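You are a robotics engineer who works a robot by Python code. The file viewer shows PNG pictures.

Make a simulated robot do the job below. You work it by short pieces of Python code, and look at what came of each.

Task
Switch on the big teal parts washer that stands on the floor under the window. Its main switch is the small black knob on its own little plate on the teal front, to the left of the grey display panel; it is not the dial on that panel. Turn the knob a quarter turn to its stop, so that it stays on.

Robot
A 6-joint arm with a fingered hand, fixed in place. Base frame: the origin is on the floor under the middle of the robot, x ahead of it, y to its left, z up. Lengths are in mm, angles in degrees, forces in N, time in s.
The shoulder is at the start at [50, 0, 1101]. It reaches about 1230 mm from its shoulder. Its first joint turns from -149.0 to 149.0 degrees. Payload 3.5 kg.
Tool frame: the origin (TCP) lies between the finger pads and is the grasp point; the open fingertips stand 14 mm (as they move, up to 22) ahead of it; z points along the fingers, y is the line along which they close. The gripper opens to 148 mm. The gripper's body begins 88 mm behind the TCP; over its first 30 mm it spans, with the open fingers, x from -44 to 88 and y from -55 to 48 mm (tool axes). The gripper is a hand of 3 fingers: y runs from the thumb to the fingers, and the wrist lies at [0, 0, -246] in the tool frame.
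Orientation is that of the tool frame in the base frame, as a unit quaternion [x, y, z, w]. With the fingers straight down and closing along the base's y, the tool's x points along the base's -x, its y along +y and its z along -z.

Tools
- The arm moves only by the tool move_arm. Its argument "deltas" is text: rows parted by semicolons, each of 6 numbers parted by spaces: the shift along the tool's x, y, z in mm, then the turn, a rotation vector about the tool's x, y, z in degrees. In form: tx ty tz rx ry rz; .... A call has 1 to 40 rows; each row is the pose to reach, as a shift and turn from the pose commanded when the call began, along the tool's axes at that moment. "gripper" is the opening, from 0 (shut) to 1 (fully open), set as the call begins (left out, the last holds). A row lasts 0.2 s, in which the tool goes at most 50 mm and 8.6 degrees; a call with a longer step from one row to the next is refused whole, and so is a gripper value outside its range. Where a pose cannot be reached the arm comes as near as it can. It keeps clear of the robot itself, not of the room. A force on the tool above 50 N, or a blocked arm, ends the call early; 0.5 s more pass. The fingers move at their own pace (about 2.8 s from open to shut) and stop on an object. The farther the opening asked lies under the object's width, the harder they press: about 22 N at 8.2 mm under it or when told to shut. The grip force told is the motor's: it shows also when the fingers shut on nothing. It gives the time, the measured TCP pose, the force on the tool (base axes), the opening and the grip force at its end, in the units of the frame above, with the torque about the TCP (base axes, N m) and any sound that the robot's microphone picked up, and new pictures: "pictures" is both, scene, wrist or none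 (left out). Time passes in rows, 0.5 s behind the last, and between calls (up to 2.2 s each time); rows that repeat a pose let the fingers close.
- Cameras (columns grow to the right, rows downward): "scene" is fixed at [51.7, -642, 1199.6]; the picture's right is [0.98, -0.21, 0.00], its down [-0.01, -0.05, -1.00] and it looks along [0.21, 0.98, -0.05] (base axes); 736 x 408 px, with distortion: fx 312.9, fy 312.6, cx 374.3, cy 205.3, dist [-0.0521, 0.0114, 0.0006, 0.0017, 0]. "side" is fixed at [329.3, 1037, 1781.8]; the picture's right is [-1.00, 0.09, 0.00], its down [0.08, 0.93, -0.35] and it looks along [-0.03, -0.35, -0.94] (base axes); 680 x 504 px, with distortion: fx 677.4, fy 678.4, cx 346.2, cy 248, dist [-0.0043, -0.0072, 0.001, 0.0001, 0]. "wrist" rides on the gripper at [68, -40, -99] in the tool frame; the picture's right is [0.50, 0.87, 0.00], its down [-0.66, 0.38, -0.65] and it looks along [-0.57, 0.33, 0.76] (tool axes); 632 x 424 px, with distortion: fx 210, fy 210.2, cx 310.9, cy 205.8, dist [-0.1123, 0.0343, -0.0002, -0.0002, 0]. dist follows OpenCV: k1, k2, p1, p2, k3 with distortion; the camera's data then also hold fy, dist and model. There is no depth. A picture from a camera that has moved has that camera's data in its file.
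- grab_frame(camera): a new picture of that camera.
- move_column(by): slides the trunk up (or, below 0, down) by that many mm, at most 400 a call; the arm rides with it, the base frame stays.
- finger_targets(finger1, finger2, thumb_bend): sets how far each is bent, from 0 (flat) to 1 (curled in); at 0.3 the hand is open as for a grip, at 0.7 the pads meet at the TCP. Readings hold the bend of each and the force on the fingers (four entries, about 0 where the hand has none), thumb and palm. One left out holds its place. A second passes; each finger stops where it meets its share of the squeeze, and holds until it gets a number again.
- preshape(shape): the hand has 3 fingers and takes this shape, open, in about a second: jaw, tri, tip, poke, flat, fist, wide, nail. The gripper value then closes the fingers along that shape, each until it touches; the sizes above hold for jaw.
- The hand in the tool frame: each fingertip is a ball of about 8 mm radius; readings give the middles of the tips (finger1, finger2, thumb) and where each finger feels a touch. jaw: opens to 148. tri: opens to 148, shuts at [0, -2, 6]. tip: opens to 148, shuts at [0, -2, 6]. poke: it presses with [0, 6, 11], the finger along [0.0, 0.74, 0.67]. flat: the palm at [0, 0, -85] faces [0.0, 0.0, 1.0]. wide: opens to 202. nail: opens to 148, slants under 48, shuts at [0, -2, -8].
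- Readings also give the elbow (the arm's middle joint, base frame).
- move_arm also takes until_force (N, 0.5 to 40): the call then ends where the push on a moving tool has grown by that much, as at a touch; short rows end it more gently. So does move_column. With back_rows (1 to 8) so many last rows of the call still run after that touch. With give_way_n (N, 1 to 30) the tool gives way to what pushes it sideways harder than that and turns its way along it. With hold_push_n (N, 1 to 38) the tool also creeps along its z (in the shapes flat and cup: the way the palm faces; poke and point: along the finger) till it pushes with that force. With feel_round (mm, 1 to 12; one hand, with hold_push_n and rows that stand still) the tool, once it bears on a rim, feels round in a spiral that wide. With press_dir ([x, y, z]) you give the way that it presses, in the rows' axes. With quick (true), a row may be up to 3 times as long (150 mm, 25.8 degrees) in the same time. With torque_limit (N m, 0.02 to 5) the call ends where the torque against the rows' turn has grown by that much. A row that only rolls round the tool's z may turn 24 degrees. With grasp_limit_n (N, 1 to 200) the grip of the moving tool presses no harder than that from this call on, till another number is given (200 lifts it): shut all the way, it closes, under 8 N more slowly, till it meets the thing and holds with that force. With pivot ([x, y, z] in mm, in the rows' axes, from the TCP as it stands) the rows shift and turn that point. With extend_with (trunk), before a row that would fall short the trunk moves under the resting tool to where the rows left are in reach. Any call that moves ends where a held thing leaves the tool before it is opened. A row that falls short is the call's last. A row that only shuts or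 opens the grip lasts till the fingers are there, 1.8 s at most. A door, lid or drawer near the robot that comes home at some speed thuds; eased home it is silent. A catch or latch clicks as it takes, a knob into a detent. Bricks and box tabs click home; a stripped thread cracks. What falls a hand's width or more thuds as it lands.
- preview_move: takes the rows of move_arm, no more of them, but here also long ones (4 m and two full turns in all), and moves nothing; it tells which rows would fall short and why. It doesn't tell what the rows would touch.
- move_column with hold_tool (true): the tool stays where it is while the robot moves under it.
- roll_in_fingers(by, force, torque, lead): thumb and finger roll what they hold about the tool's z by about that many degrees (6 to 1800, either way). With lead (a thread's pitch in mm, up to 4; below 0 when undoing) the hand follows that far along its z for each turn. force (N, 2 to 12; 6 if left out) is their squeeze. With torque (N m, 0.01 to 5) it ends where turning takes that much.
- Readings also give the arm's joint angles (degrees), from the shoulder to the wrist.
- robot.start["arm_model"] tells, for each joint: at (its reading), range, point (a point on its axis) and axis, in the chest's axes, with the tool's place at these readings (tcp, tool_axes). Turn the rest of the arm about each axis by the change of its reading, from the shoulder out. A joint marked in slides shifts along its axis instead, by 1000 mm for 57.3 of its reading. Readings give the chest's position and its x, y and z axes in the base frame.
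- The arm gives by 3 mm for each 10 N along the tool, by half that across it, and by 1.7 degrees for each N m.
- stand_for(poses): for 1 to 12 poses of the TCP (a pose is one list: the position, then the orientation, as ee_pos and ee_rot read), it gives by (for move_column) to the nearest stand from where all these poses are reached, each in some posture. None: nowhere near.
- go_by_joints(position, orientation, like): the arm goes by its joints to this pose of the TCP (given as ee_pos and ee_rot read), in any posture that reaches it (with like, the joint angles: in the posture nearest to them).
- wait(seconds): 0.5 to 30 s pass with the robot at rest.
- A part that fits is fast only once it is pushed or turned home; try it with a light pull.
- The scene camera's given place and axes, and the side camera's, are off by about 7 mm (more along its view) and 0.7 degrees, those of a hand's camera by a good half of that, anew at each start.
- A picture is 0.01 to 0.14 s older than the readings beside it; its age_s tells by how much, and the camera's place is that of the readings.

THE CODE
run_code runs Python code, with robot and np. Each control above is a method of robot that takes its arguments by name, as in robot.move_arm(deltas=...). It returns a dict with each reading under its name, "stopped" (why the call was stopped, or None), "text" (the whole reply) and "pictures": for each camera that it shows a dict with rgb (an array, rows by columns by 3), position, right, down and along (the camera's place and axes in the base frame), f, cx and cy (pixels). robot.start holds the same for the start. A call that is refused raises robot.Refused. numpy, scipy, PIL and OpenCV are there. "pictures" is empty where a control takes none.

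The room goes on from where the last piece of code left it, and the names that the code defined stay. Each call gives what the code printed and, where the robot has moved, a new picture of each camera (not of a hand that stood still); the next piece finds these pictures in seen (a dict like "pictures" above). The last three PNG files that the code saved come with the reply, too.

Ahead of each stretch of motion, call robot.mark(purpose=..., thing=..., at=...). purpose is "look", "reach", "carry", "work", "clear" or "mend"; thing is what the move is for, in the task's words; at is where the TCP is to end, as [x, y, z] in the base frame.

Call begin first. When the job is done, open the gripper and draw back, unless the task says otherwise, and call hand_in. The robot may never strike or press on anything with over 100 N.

Request:
begin()

```text
The code runs in /workdir/runs/start0.
t: 0.0
ee_pos: [246.0, 504.8, 855.3]
ee_rot: [0.0, 1.0, 0.0, 0.0]
contact_force: [-0.5, 0.1, 0.0]
torque: [0.01, -0.03, -0.01]
opening: 148.0
finger_force: 0.2
shape: jaw
bend: [0.3, 0.3, 0.3]
finger forces: [0.0, 0.0, 0.1, 0.0, 0.1, 0.1]
fingertips: [[71.1, 41.4, 6.1], [-71.1, 40.9, 5.8], [-0.2, -82.4, 6.7]]
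joint angles: [-68.8, 0.0, 2.2, 3.6, 0.0, -90.0, -21.2]
elbow: [208.3, 409.9, 1101.6]
trunk travel left (down, up): [-616.0, 354.0]
chest position: [-1.1, -0.7, 1101.4]
chest axes: [[1.0, -0.0002, 0.0], [0.0002, 1.0, -0.0001], [0.0, 0.0001, 1.0]]
at 0 s; pictures: scene, wrist, side
```

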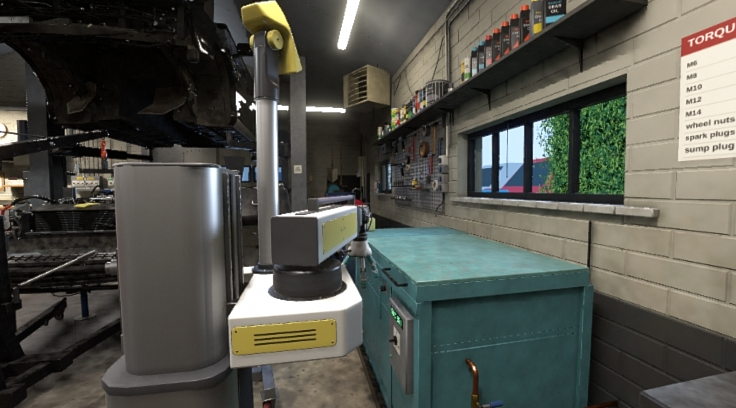

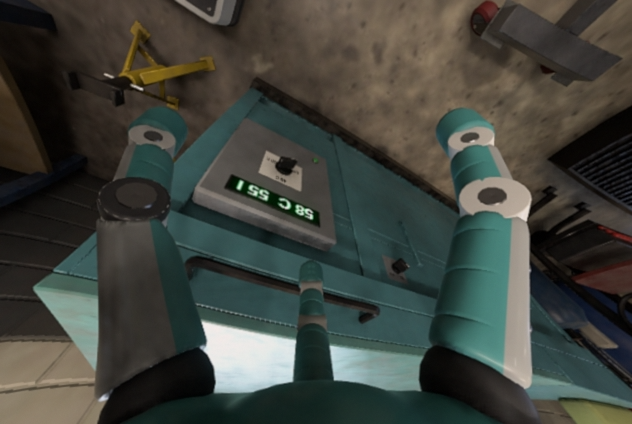

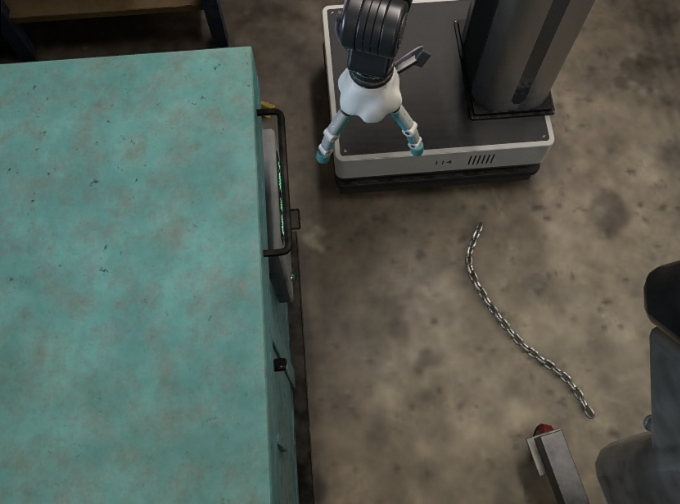

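```python
from PIL import Image
import cv2, json
S=robot.start
print(S.keys())
for k,v in S.items():
    if k not in('pictures','text'): print(k,v)
for n,p in S['pictures'].items():
    print(n,{k:v for k,v in p.items() if k!='rgb'})
def crop(p,box,s,name):
    im=Image.fromarray(p['rgb']).crop(box); im=im.resize((im.width*s,im.height*s),Image.BICUBIC); im.save(name)
P=S['pictures']
crop(P['wrist'],(340,200,460,320),8,'a.png')
crop(P['side'],(230,310,330,410),9,'b.png')
crop(P['scene'],(330,220,450,400),6,'c.png')
```

```text
dict_keys(['stopped', 'text', 't', 'ee_pos', 'ee_rot', 'contact_force', 'torque', 'opening', 'finger_force', 'shape', 'bend', 'finger forces', 'fingertips', 'joint angles', 'elbow', 'trunk travel left (down, up)', 'chest position', 'chest axes', 'pictures', 'arm_model'])
stopped None
t 0.0
ee_pos [246.0, 504.8, 855.3]
ee_rot [0.0, 1.0, 0.0, 0.0]
contact_force [-0.5, 0.1, 0.0]
torque [0.01, -0.03, -0.01]
opening 148.0
finger_force 0.2
shape jaw
bend [0.3, 0.3, 0.3]
finger forces [0.0, 0.0, 0.1, 0.0, 0.1, 0.1]
fingertips [[71.1, 41.4, 6.1], [-71.1, 40.9, 5.8], [-0.2, -82.4, 6.7]]
joint angles [-68.8, 0.0, 2.2, 3.6, 0.0, -90.0, -21.2]
elbow [208.3, 409.9, 1101.6]
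trunk travel left (down, up) [-616.0, 354.0]
chest position [-1.1, -0.7, 1101.4]
chest axes [[1.0, -0.0002, 0.0], [0.0002, 1.0, -0.0001], [0.0, 0.0001, 1.0]]
arm_model {'at': [-68.79, 0.0, 2.23, 3.57, 0.0, -89.98, -21.2], 'range': [[-147.0, 147.0], [0.0, 0.0], [0.0, 16.0], [0.0, 16.0], [-164.0, 164.0], [-115.0, 115.0], [-172.0, 172.0]], 'point': [[50.0, -0.1, -109.9], [50.0, -0.2, 0.1], [179.9, 334.4, 0.1], [209.6, 411.1, 0.1], [209.6, 411.1, 0.1], [245.8, 504.3, 0.1], [245.8, 504.3, -64.9]], 'axis': [[0.0, 0.0001, -1.0], [0.0, 0.0, 0.0], [0.3618, 0.9323, 0.0001], [0.3618, 0.9323, 0.0001], [0.3618, 0.9323, 0.0001], [0.9322, -0.3618, -0.0001], [0.0001, 0.0004, -1.0]], 'slides': [False, False, True, True, False, False, False], 'tcp': [245.8, 504.4, -245.5], 'tool_axes': [[-1.0, 0.0002, -0.0001], [0.0002, 1.0, 0.0004], [0.0001, 0.0004, -1.0]]}
scene {'position': array([  51.7, -642. , 1199.6]), 'right': array([ 0.9767, -0.2147,  0.    ]), 'down': array([-0.01  , -0.0457, -0.9989]), 'along': array([ 0.2144,  0.9756, -0.0468]), 'f': 312.9, 'cx': 374.3, 'cy': 205.3, 'fy': 312.6, 'dist': array([-0.0521,  0.0114,  0.0006,  0.0017,  0.    ]), 'model': 'radial', 'age_s': 0.022}
wrist {'position': array([177.2, 464.2, 955.4]), 'right': array([-4.995e-01,  8.663e-01, -1.000e-04]), 'down': array([0.6552, 0.3779, 0.6541]), 'along': array([ 0.5668,  0.3266, -0.7564]), 'f': 210.0, 'cx': 310.9, 'cy': 205.8, 'fy': 210.2, 'dist': array([-0.1123,  0.0343, -0.0002, -0.0002,  0.    ]), 'model': 'radial', 'age_s': 0.039}
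side {'position': array([ 329.3, 1037. , 1781.8]), 'right': array([-0.9962,  0.0874,  0.    ]), 'down': array([ 0.0819,  0.9336, -0.3489]), 'along': array([-0.0305, -0.3476, -0.9372]), 'f': 677.4, 'cx': 346.2, 'cy': 248.0, 'fy': 678.4, 'dist': array([-0.0043, -0.0072,  0.001 ,  0.0001,  0.    ]), 'model': 'radial', 'age_s': 0.046}
at 0 s; pictures: a.png, b.png, c.png
```

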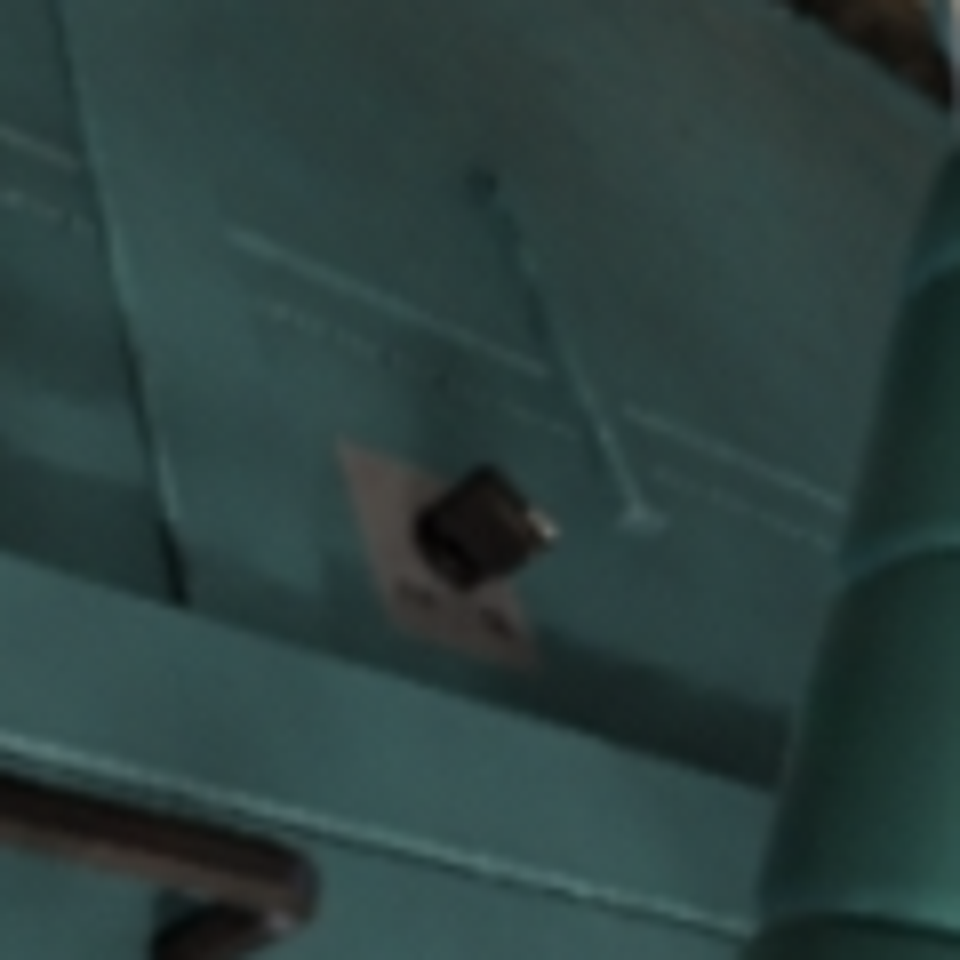

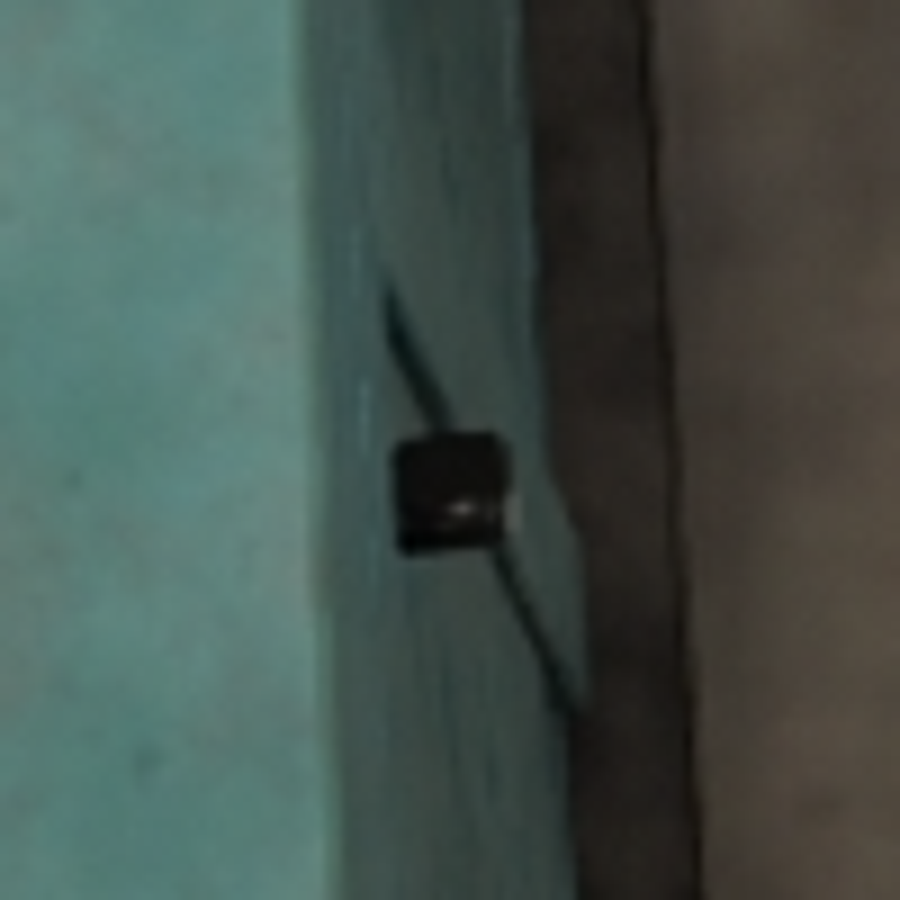

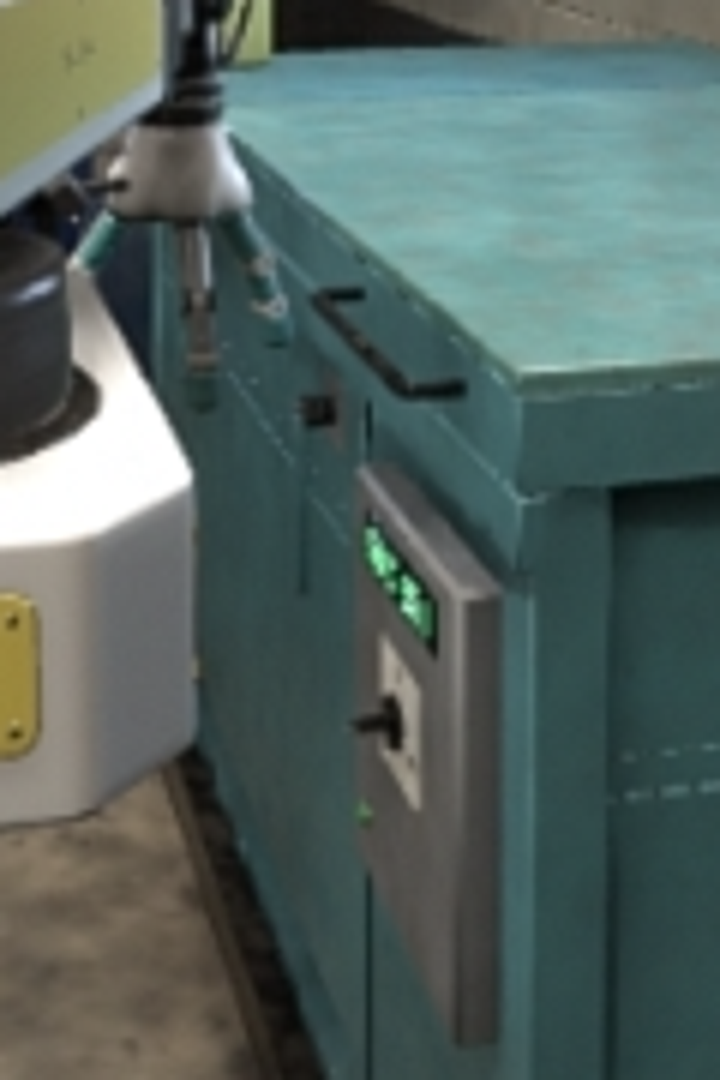

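```python
from scipy.spatial.transform import Rotation as Rot
def K(p): return np.array([[p['f'],0,p['cx']],[0,p.get('fy',p['f']),p['cy']],[0,0,1.]])
def ray(p,uv):
    n=cv2.undistortPointsIter(np.array([[uv]],float),K(p),np.array(p['dist']),None,None,(3,100,1e-9))[0,0]
    d=n[0]*p['right']+n[1]*p['down']+p['along']; return np.array(p['position']),d/np.linalg.norm(d)
def proj(p,X):
    X=np.atleast_2d(X)-p['position']; c=np.c_[X@p['right'],X@p['down'],X@p['along']]
    return cv2.projectPoints(c,np.zeros(3),np.zeros(3),K(p),np.array(p['dist']))[0][:,0]
def tri(obs):
    A=np.zeros((3,3));b=np.zeros(3);rs=[ray(p,uv) for p,uv in obs]
    for o,d in rs:
        M=np.eye(3)-np.outer(d,d);A+=M;b+=M@o
    X=np.linalg.solve(A,b)
    return X.round(1),[round(float(np.linalg.norm(np.cross(X-o,d))),1) for o,d in rs]
def hit(p,uv,P0,n):
    o,d=ray(p,uv); return o+d*((np.array(P0)-o)@n)/(d@n)
w,sd,sc=P['wrist'],P['side'],P['scene']
print('knob',tri([(w,(399.5,265.5)),(sd,(279.5,364.2)),(sc,(382.5,287.8))]))
print('knob w+side',tri([(w,(399.5,265.5)),(sd,(279.5,364.2))]))
print('corner top',tri([(w,(33,287)),(sd,(251,46)),(sc,(416.5,282.5))]))
print('handle far',tri([(w,(378,311)),(sd,(290,252)),(sc,(382.5,269.5))]))
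print('handle near',tri([(w,(190,262)),(sd,(281,112)),(sc,(397.5,284.5))]))
for uv in [(251,46),(257,150),(262,280),(264,350),(268,500)]:
    print(hit(sd,uv,[0,0,900],np.array([0,0,1.])).round(0))
im=Image.fromarray(w['rgb']).rotate(180).resize((632*2,424*2),Image.BICUBIC);im.save('a.png')
crop(sd,(200,20,400,504),3,'b.png')
```

```text
knob (array([415.6, 825. , 714.8]), [8.4, 2.1, 7.8])
knob w+side (array([417.4, 824.9, 704.7]), [0.1, 0.1])
corner top (array([418.1, 349.4, 884.5]), [3.7, 3.0, 3.4])
handle far (array([381.3, 688.2, 845.5]), [4.6, 0.7, 4.5])
handle near (array([379.9, 450.2, 848.8]), [4.7, 2.9, 4.2])
[420. 361. 900.]
[418. 546. 900.]
[419. 746. 900.]
[421. 843. 900.]
[ 424. 1028.  900.]
at 0 s; pictures: a.png, b.png
```

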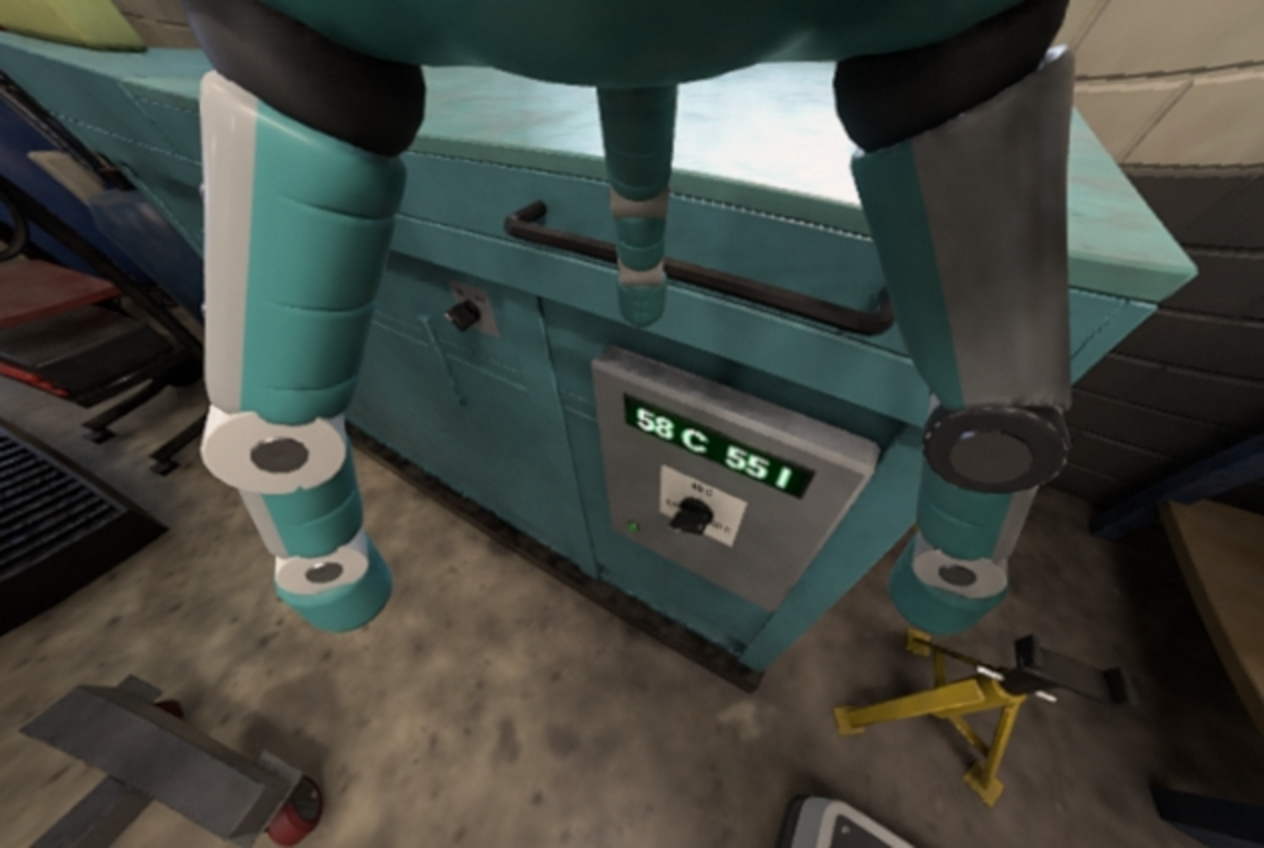

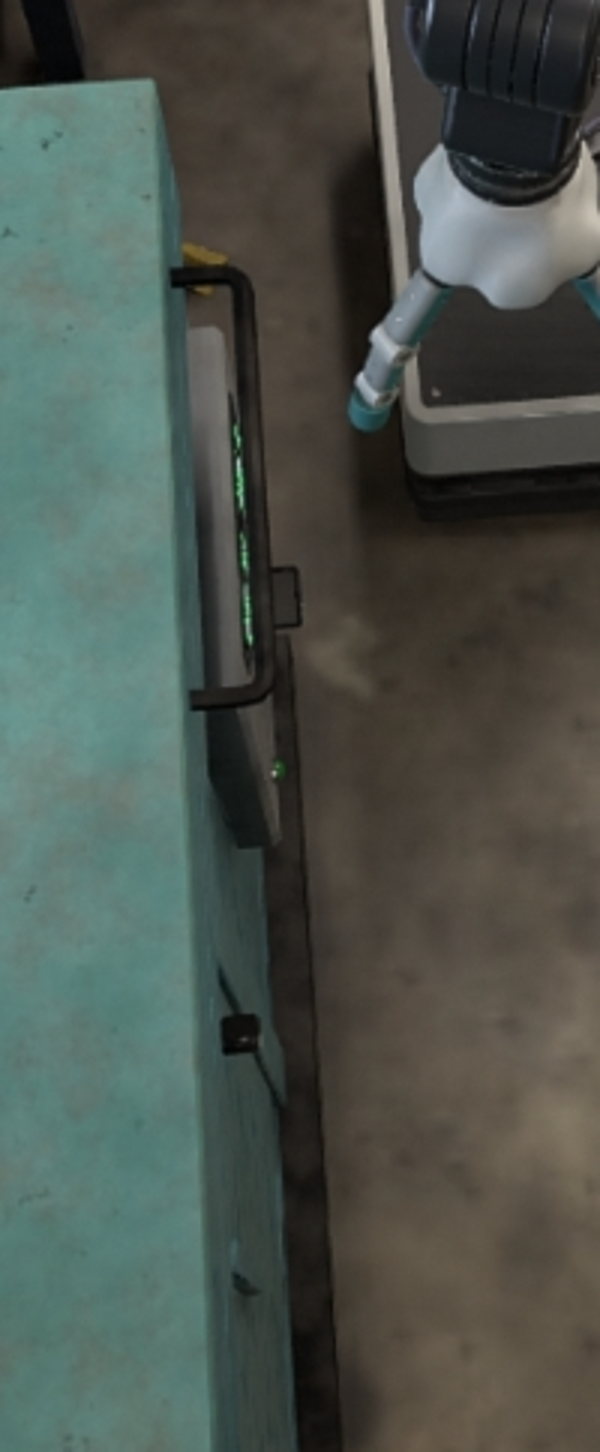

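```python
R0=Rot.from_quat(S['ee_rot']); p0=np.array(S['ee_pos'])
R1=Rot.from_euler('y',-90,degrees=True)*R0
print(R1.as_matrix().round(2),R1.as_quat())
Rz=lambda a:Rot.from_euler('z',a,degrees=True)
poses=[[345,825,708,*R1.as_quat()],[410,825,708,*R1.as_quat()],[410,825,708,*(R1*Rz(100)).as_quat()]]
print(robot.stand_for(poses=[[float(x) for x in q] for q in poses]))
def rows(pc,Rc,path):
    out=[]
    for p,R in path:
        out.append(' '.join('%.2f'%x for x in np.r_[Rc.inv().apply(np.array(p)-pc),(Rc.inv()*R).as_rotvec(degrees=True)]))
    return '; '.join(out)
def swing(n,w0,w1):
    path=[]
    for i in range(1,n+1):
        s=i/n; s=0.5*s+0.5*(3*s*s-2*s**3)
        R=Rot.from_euler('y',-90*s,degrees=True)*R0
        wp=w0+(w1-w0)*s
        path.append((wp+R.apply([0,0,246]),R))
    return path
w0=p0-R0.apply([0,0,246])
for dz in (0,-100,-393):
    path=swing(15,w0,np.array([345-246,825,w0[2]+dz]))
    print(dz,robot.preview_move(deltas=rows(p0,R0,path))['text'])
print('stand',tri([(w,(485,17)),(sd,(543,430))]))
for uv in [(335,178),(552,165),(660,300),(640,450)]:
    print(uv,[hit(sd,uv,[0,0,z],np.array([0,0,1.])).round(0) for z in (0,300,700,1100)])
```

```text
[[-0.  0.  1.]
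 [ 0.  1.  0.]
 [-1.  0. -0.]] [0.         0.70710678 0.         0.70710678]
{'stopped': None, 'text': 'by: None', 'by': None, 'pictures': {}}
0 every row is in reach
fingertips at the last pose, as now bent (base frame): [[351.0, 866.0, 1031.0], [351.0, 866.0, 1173.0], [351.0, 743.0, 1102.0]]
-100 would fall short: row 1, 2, 3, 4, 5, 6, 7, 8, 9, 10, 11, 12, 13, 14, 15 (row 1: the arm can't take that pose from this posture; short by 9.0 mm and 2.0 degrees; the last pose is in reach with the trunk moved by -100.0 mm; with extend_with the robot looks for a place from which the rows are in reach)
fingertips at the last pose, as now bent (base frame): [[351.0, 866.0, 931.0], [351.0, 866.0, 1073.0], [351.0, 743.0, 1002.0]]
-393 would fall short: row 1, 2, 3, 4, 5, 6, 7, 8, 9, 10, 11, 12, 13, 14, 15 (row 1: the arm can't take that pose from this posture; short by 21.0 mm and 3.0 degrees; no clear posture reaches the last pose from here; with extend_with the robot looks for a place from which the rows are in reach)
fingertips at the last pose, as now bent (base frame): [[351.0, 866.0, 638.0], [351.0, 866.0, 780.0], [351.0, 743.0, 709.0]]
stand (array([-154.8,  920.1,   95.8]), [3.3, 3.3])
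(335, 178) [array([285., 156.,   0.]), array([292., 305., 300.]), array([302., 502., 700.]), array([ 312.,  700., 1100.])]
(552, 165) [array([-355.,  170.,    0.]), array([-240.,  316.,  300.]), array([-86., 510., 700.]), array([  68.,  705., 1100.])]
(660, 300) [array([-569.,  601.,    0.]), array([-418.,  675.,  300.]), array([-216.,  773.,  700.]), array([ -15.,  870., 1100.])]
(640, 450) [array([-421.,  983.,    0.]), array([-295.,  992.,  300.]), array([-126., 1004.,  700.]), array([  42., 1016., 1100.])]
at 0 s; pictures: scene, wrist, side
```

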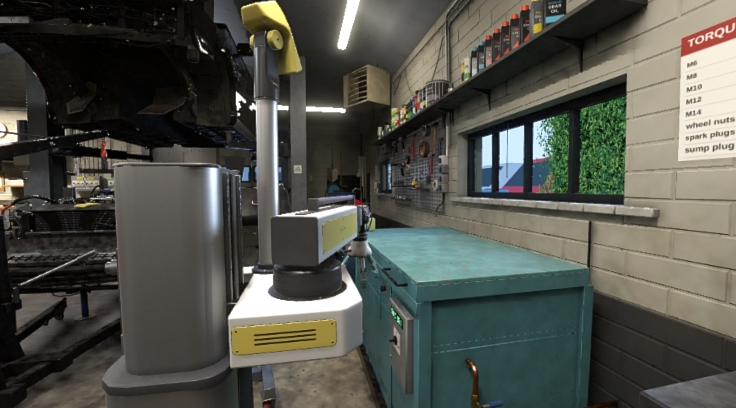

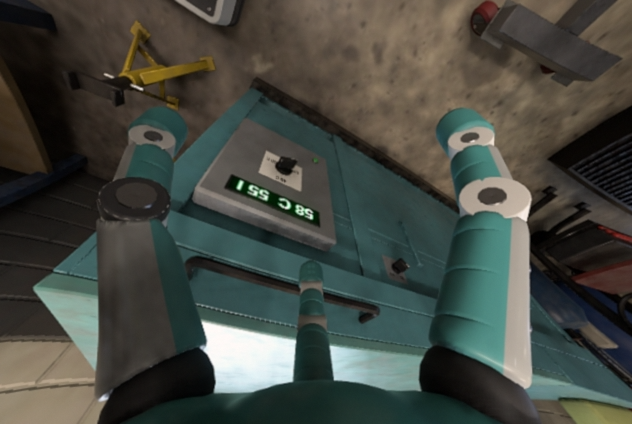

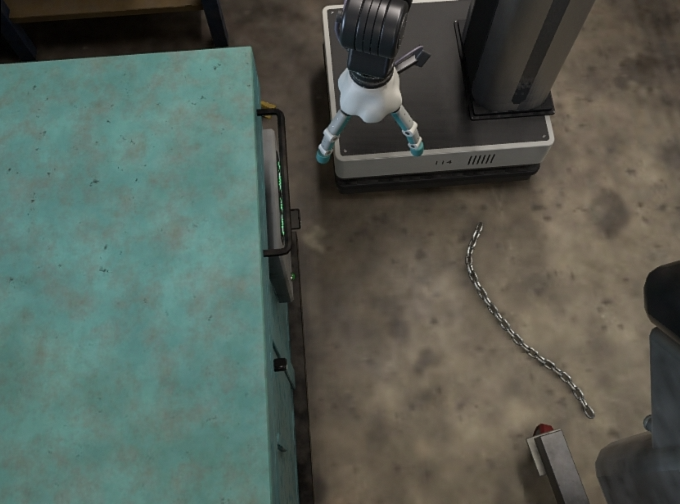

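```python
for z in (1101,1000,900,850,801,780,760,751,740,720,708,704,701,690,651,600):
    r=robot.stand_for(poses=[[345.,825.,float(z),*map(float,R1.as_quat())]])
    r2=robot.stand_for(poses=[[410.,825.,float(z),*map(float,R1.as_quat())],[410.,825.,float(z),*map(float,(R1*Rz(100)).as_quat())]])
    print(z,r['text'],'|',r2['text'])
```

```text
1101 by: 0.0 | by: 0.0
1000 by: -100.0 | by: -100.0
900 by: -200.0 | by: -200.0
850 by: None | by: None
801 by: -300.0 | by: -300.0
780 by: None | by: None
760 by: None | by: None
751 by: None | by: None
740 by: None | by: None
720 by: None | by: None
708 by: None | by: None
704 by: None | by: None
701 by: -400.0 | by: -400.0
690 by: None | by: None
651 by: None | by: None
600 by: -500.0 | by: -500.0
at 0 s; pictures: scene, wrist, side
```

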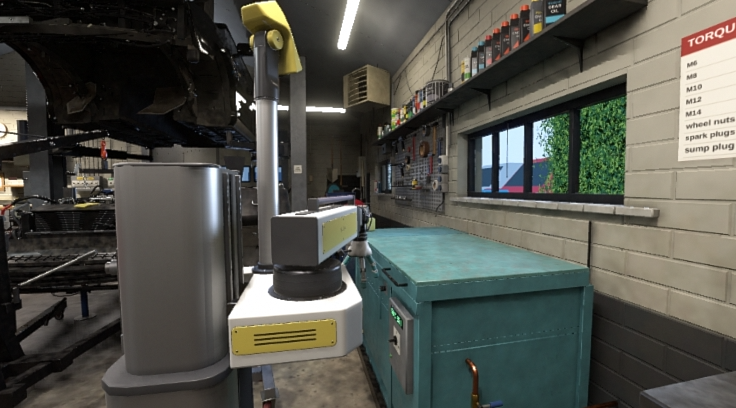

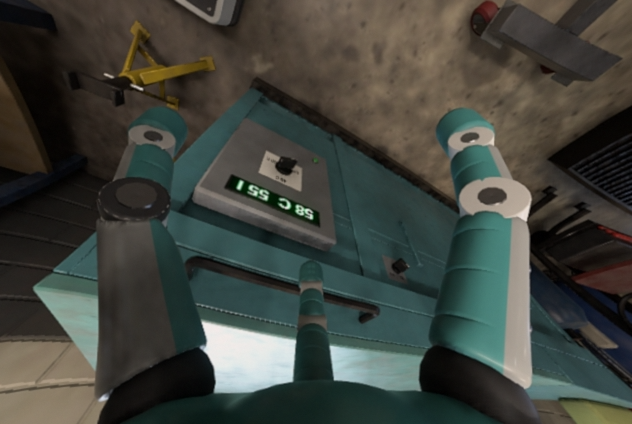

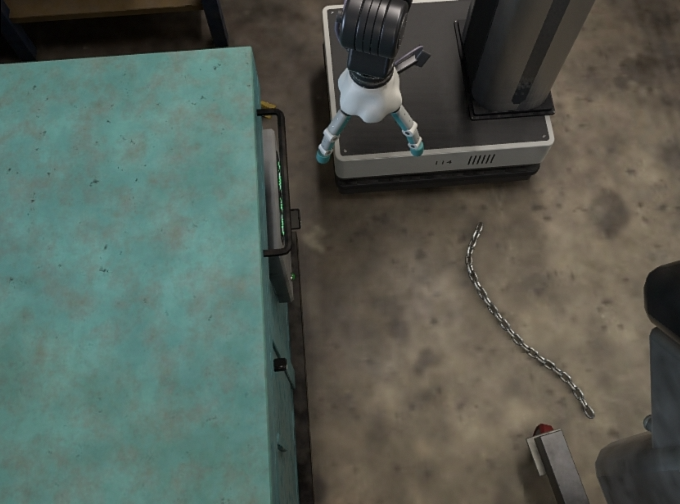

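```python
def show(r):
    for k in ('stopped','t','ee_pos','ee_rot','contact_force','torque','opening','finger_force','finger forces','fingertips','joint angles','chest position'):
        print(k,r.get(k))
    for k in r:
        if 'sound' in k or 'touch' in k: print(k,r[k])
robot.mark(purpose='reach',thing='main switch knob of the parts washer',at=[345,825,708])
path=swing(15,w0,np.array([345-246,825,w0[2]]))
r=robot.move_arm(deltas=rows(p0,R0,path),gripper=0.36,pictures='both'); print(r['text'])
Pa=r['pictures']
if not r['stopped']:
    r=robot.move_column(by=-340); print(r['text'])
```

```text
t: 3.5
ee_pos: [344.2, 824.7, 1101.1]
ee_rot: [0.0, 0.707, 0.002, 0.707]
contact_force: [-0.7, -0.1, -0.5]
torque: [-0.02, -0.01, 0.0]
opening: 53.9
finger_force: 0.0
shape: jaw
bend: [0.56, 0.56, 0.55]
finger forces: [0.0, 0.0, 0.0, 0.1, 0.0, 0.1]
fingertips: [[28.9, 17.0, 5.8], [-30.1, 17.4, 6.0], [0.3, -33.8, 5.3]]
joint angles: [-86.6, 0.0, 10.4, 11.6, -90.0, -86.4, 0.2]
elbow: [89.8, 724.9, 1101.7]
joints allow a turn about the tool's z of: [170.0, -170.0]
trunk travel left (down, up): [-616.0, 354.0]
chest position: [-1.0, -0.9, 1101.4]
chest axes: [[1.0, 0.0, -0.0001], [0.0, 1.0, 0.0], [0.0001, 0.0, 1.0]]
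t: 8.1
ee_pos: [344.7, 824.7, 762.3]
ee_rot: [0.0, 0.707, 0.002, 0.707]
contact_force: [0.3, -0.3, 0.6]
torque: [-0.02, 0.01, -0.02]
opening: 53.9
finger_force: 0.0
shape: jaw
bend: [0.56, 0.56, 0.55]
finger forces: [0.0, 0.0, 0.0, 0.0, 0.0, 0.0]
fingertips: [[28.9, 17.0, 5.8], [-30.1, 17.4, 6.0], [0.3, -33.8, 5.3]]
joint angles: [-86.6, 0.0, 10.4, 11.6, -90.0, -86.4, 0.2]
elbow: [92.0, 723.0, 763.0]
trunk travel left (down, up): [-276.0, 694.0]
chest position: [0.0, 0.6, 761.3]
chest axes: [[1.0, 0.0, 0.0], [0.0, 1.0, -0.0002], [0.0, 0.0002, 1.0]]
at 8 s; pictures: scene, wrist, side
```

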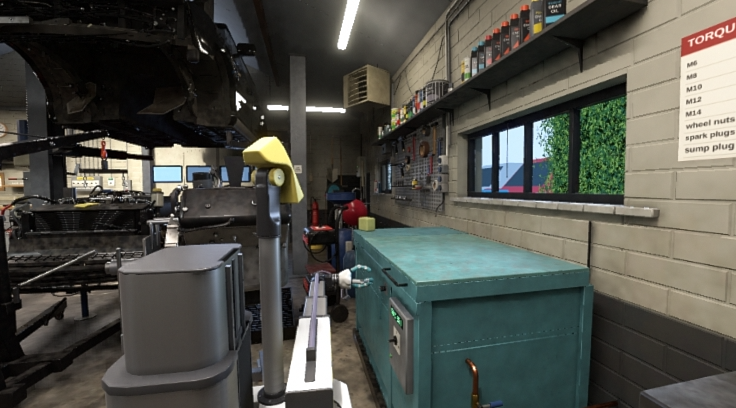

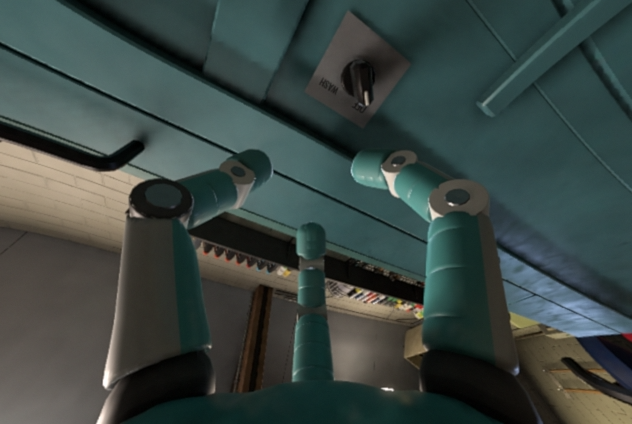

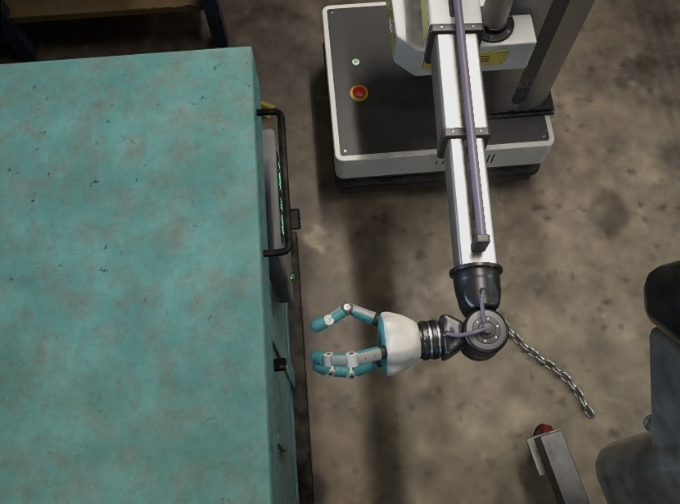

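```python
Pb=dict(seen); wb=Pb['wrist']; rb=r
print({k:v for k,v in wb.items() if k!='rgb'})
crop(wb,(295,0,425,135),8,'a.png')
def rect(p,x,yc,zc,half,s):
    n=int(2*half*s); g=(np.arange(n)+.5)/s-half
    Y,Z=np.meshgrid(yc-g,zc-g)
    uv=proj(p,np.c_[np.full(Y.size,x),Y.ravel(),Z.ravel()]).reshape(n,n,2).astype(np.float32)
    return cv2.remap(p['rgb'],uv[...,0],uv[...,1],cv2.INTER_CUBIC)
def gam(a,g=0.6): return (255*(a/255.)**g).astype(np.uint8)
Image.fromarray(gam(rect(wb,430,825,708,55,9))).save('b.png')
crop(Pb['side'],(255,290,395,400),7,'c.png')
```

```text
{'position': array([244.3, 785.6, 693. ]), 'right': array([-0.003 ,  0.8667, -0.4987]), 'down': array([-0.6549,  0.3751,  0.656 ]), 'along': array([0.7556, 0.3286, 0.5665]), 'f': 210.0, 'cx': 310.9, 'cy': 205.8, 'fy': 210.2, 'dist': array([-0.1123,  0.0343, -0.0002, -0.0002,  0.    ]), 'model': 'radial', 'age_s': 0.031}
at 8 s; pictures: a.png, b.png, c.png
```

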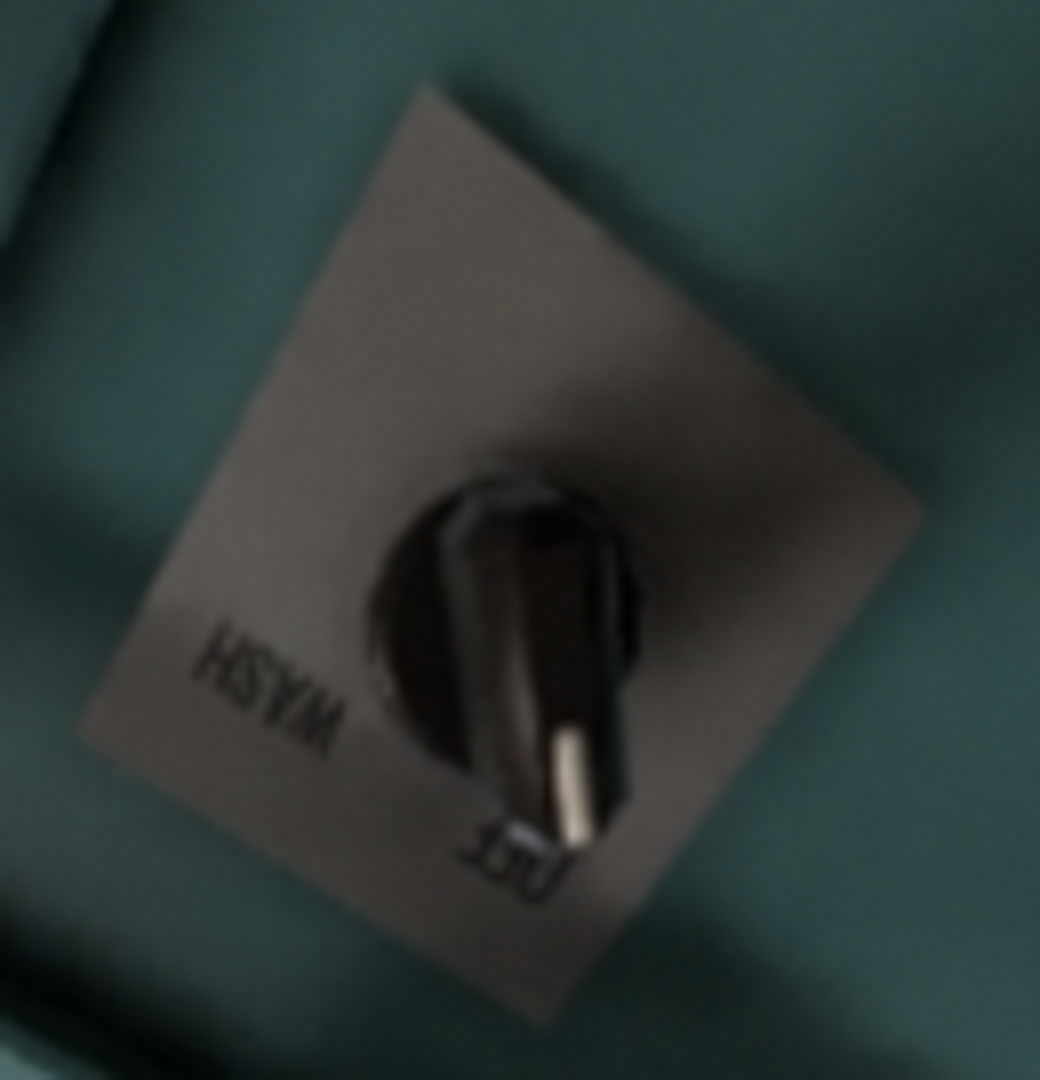

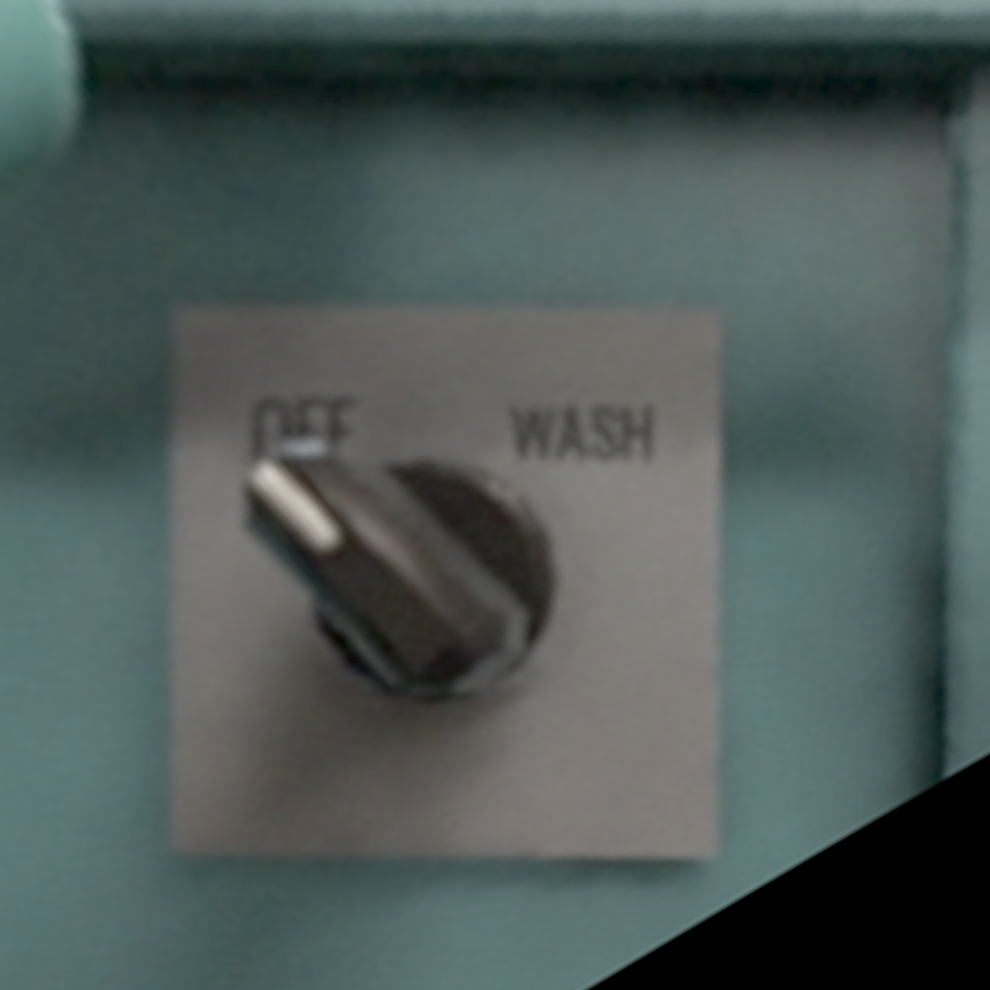

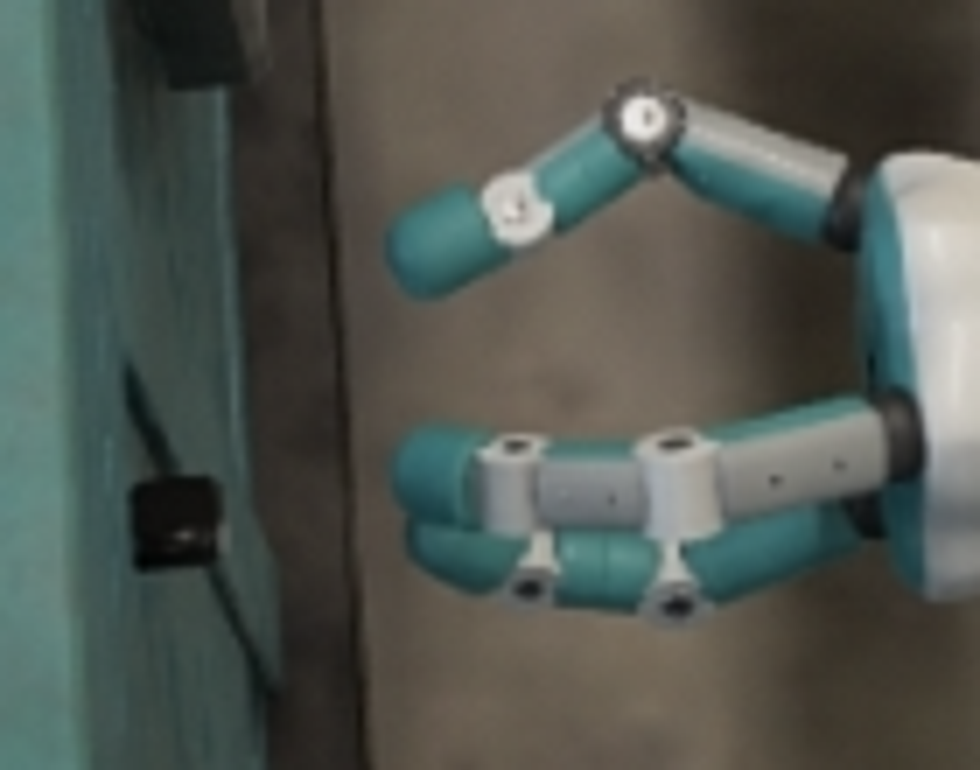

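```python
from PIL import ImageDraw
def tips(r): return np.array(r['ee_pos'])+Rot.from_quat(r['ee_rot']).apply(np.array(r['fingertips']))
def overlay(p,r,box,s,name,rad=8,g=0.7,pts=None):
    im=Image.fromarray(gam(p['rgb'],g)).crop(box); im=im.resize((im.width*s,im.height*s),Image.BICUBIC); d=ImageDraw.Draw(im)
    for T in tips(r):
        v=T-p['position'];D=np.linalg.norm(v);v/=D;a=np.cross(v,[.3,.5,.8]);a/=np.linalg.norm(a);b=np.cross(v,a)
        t=np.linspace(0,2*np.pi,40)
        uv=(proj(p,T+rad*(np.outer(np.cos(t),a)+np.outer(np.sin(t),b)))+.5-box[:2])*s
        d.line([tuple(x) for x in uv],fill=(255,0,0),width=1)
    if pts is not None:
        for u in (proj(p,pts)+.5-box[:2])*s: d.ellipse([u[0]-3,u[1]-3,u[0]+3,u[1]+3],outline=(255,255,0))
    im.save(name)
overlay(wb,rb,(200,125,430,285),5,'a.png')
overlay(Pb['side'],rb,(255,290,395,400),7,'b.png')
overlay(w,S,(110,90,520,310),3,'c.png')
cb=np.array([[428,80],[928,512],[545,1030],[76,733]])/8+[295,0]-.5  # BR, BL, TL, TR as seen from the front
ca=np.array([[335,435],[470,488],[545,675],[392,628]])/8+[340,200]-.5
for a,b in zip(ca,cb): print(tri([(w,a),(wb,b)]), hit(wb,b,[430,0,0],np.array([1.,0,0])).round(1))
```

```text
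(array([438.3, 801.9, 667.1]), [1.0, 1.0]) [430.  800.6 667.4]
(array([441.2, 864.1, 665.8]), [1.6, 1.6]) [430.  860.7 668.4]
(array([437.6, 863.2, 729.7]), [0.8, 0.8]) [430.  860.7 728.9]
(array([437.4, 801.2, 730.3]), [0.8, 0.8]) [430.  800.1 728.3]
at 8 s; pictures: a.png, b.png, c.png
```

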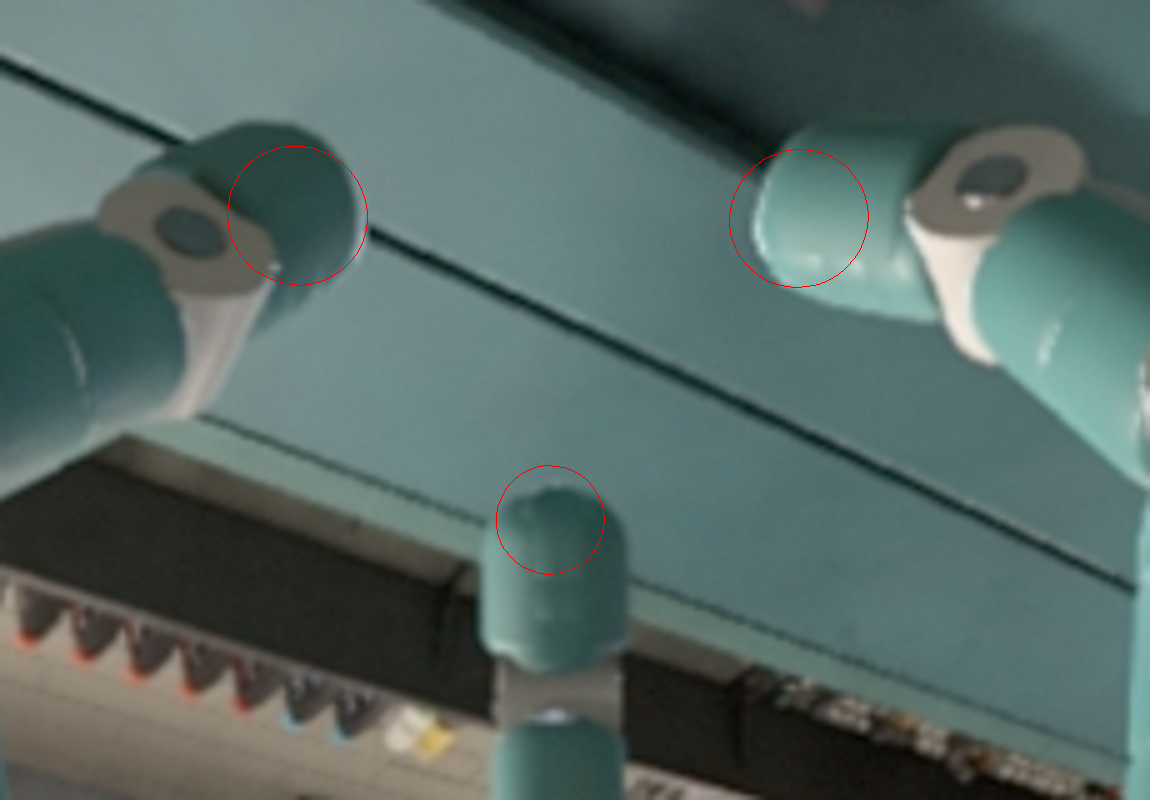

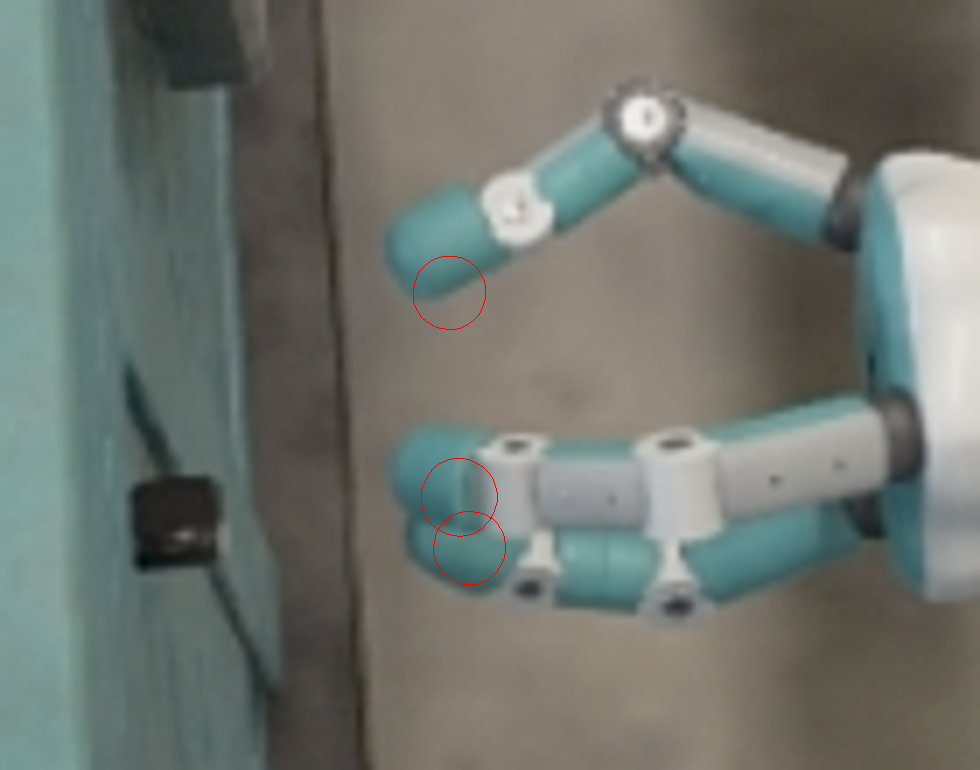

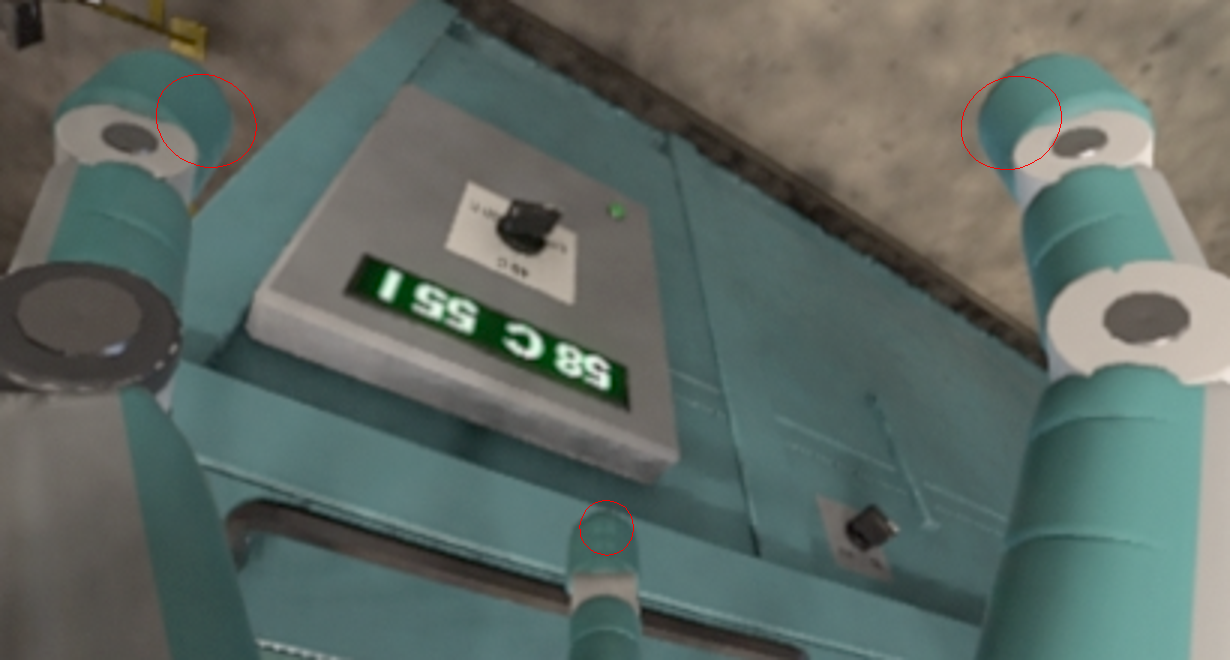

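```python
mb=np.array([573,787])/8+[295,0]-.5; ma=np.array([540,525])/8+[340,200]-.5; ms=np.array([225,540])/7+[255,290]-.5+[4.0,4.3]
print('mark wrist only',tri([(w,ma),(wb,mb)]))
print('mark wb+side',tri([(Pb['side'],ms),(wb,mb)]))
for u in [(220,480),(220,565),(133,485),(133,570)]:
    print(hit(Pb['side'],np.array(u)/7+[255,290]-.5+[4.0,4.3],[0,0,698],np.array([0,0,1.])).round(1))
ex=np.array([1.,0,0])
for x in (400,405,410):
    print(x,[hit(wb,np.array(u)/8+[295,0]-.5,[x,0,0],ex).round(1) for u in [(568,725),(578,850)]])
ims=[]
for x in (437,404):
    a=Image.fromarray(gam(rect(wb,x,832,698,25,14),0.45)); d=ImageDraw.Draw(a)
    for k in range(-20,21,10):
        c=(25+k)*14; d.line([c,0,c,700],fill=(255,255,0) if k==0 else (90,90,160)); d.line([0,c,700,c],fill=(255,255,0) if k==0 else (90,90,160))
    ims.append(np.array(a))
Image.fromarray(np.hstack(ims)).save('a.png')
im=Image.fromarray(gam(w['rgb'],.5)).crop((378,248,420,290)).resize((840,840),Image.BICUBIC); im.save('b.png')
im=Image.fromarray(gam(Pb['scene']['rgb'],.6)).crop((335,255,405,310)).resize((980,770),Image.BICUBIC); im.save('c.png')
```

```text
mark wrist only (array([408.4, 839.7, 704.8]), [0.4, 0.4])
mark wb+side (array([400.4, 837.2, 704.5]), [0.1, 0.1])
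[401.2 822.1 698. ]
[402.3 841.5 698. ]
[421.1 821.5 698. ]
[422.1 840.9 698. ]
400 [array([400. , 833.6, 700.7]), array([400. , 840.9, 708.5])]
405 [array([405. , 835.2, 700.9]), array([405. , 842.7, 709. ])]
410 [array([410. , 836.7, 701.2]), array([410. , 844.4, 709.4])]
at 8 s; pictures: a.png, b.png, c.png
```

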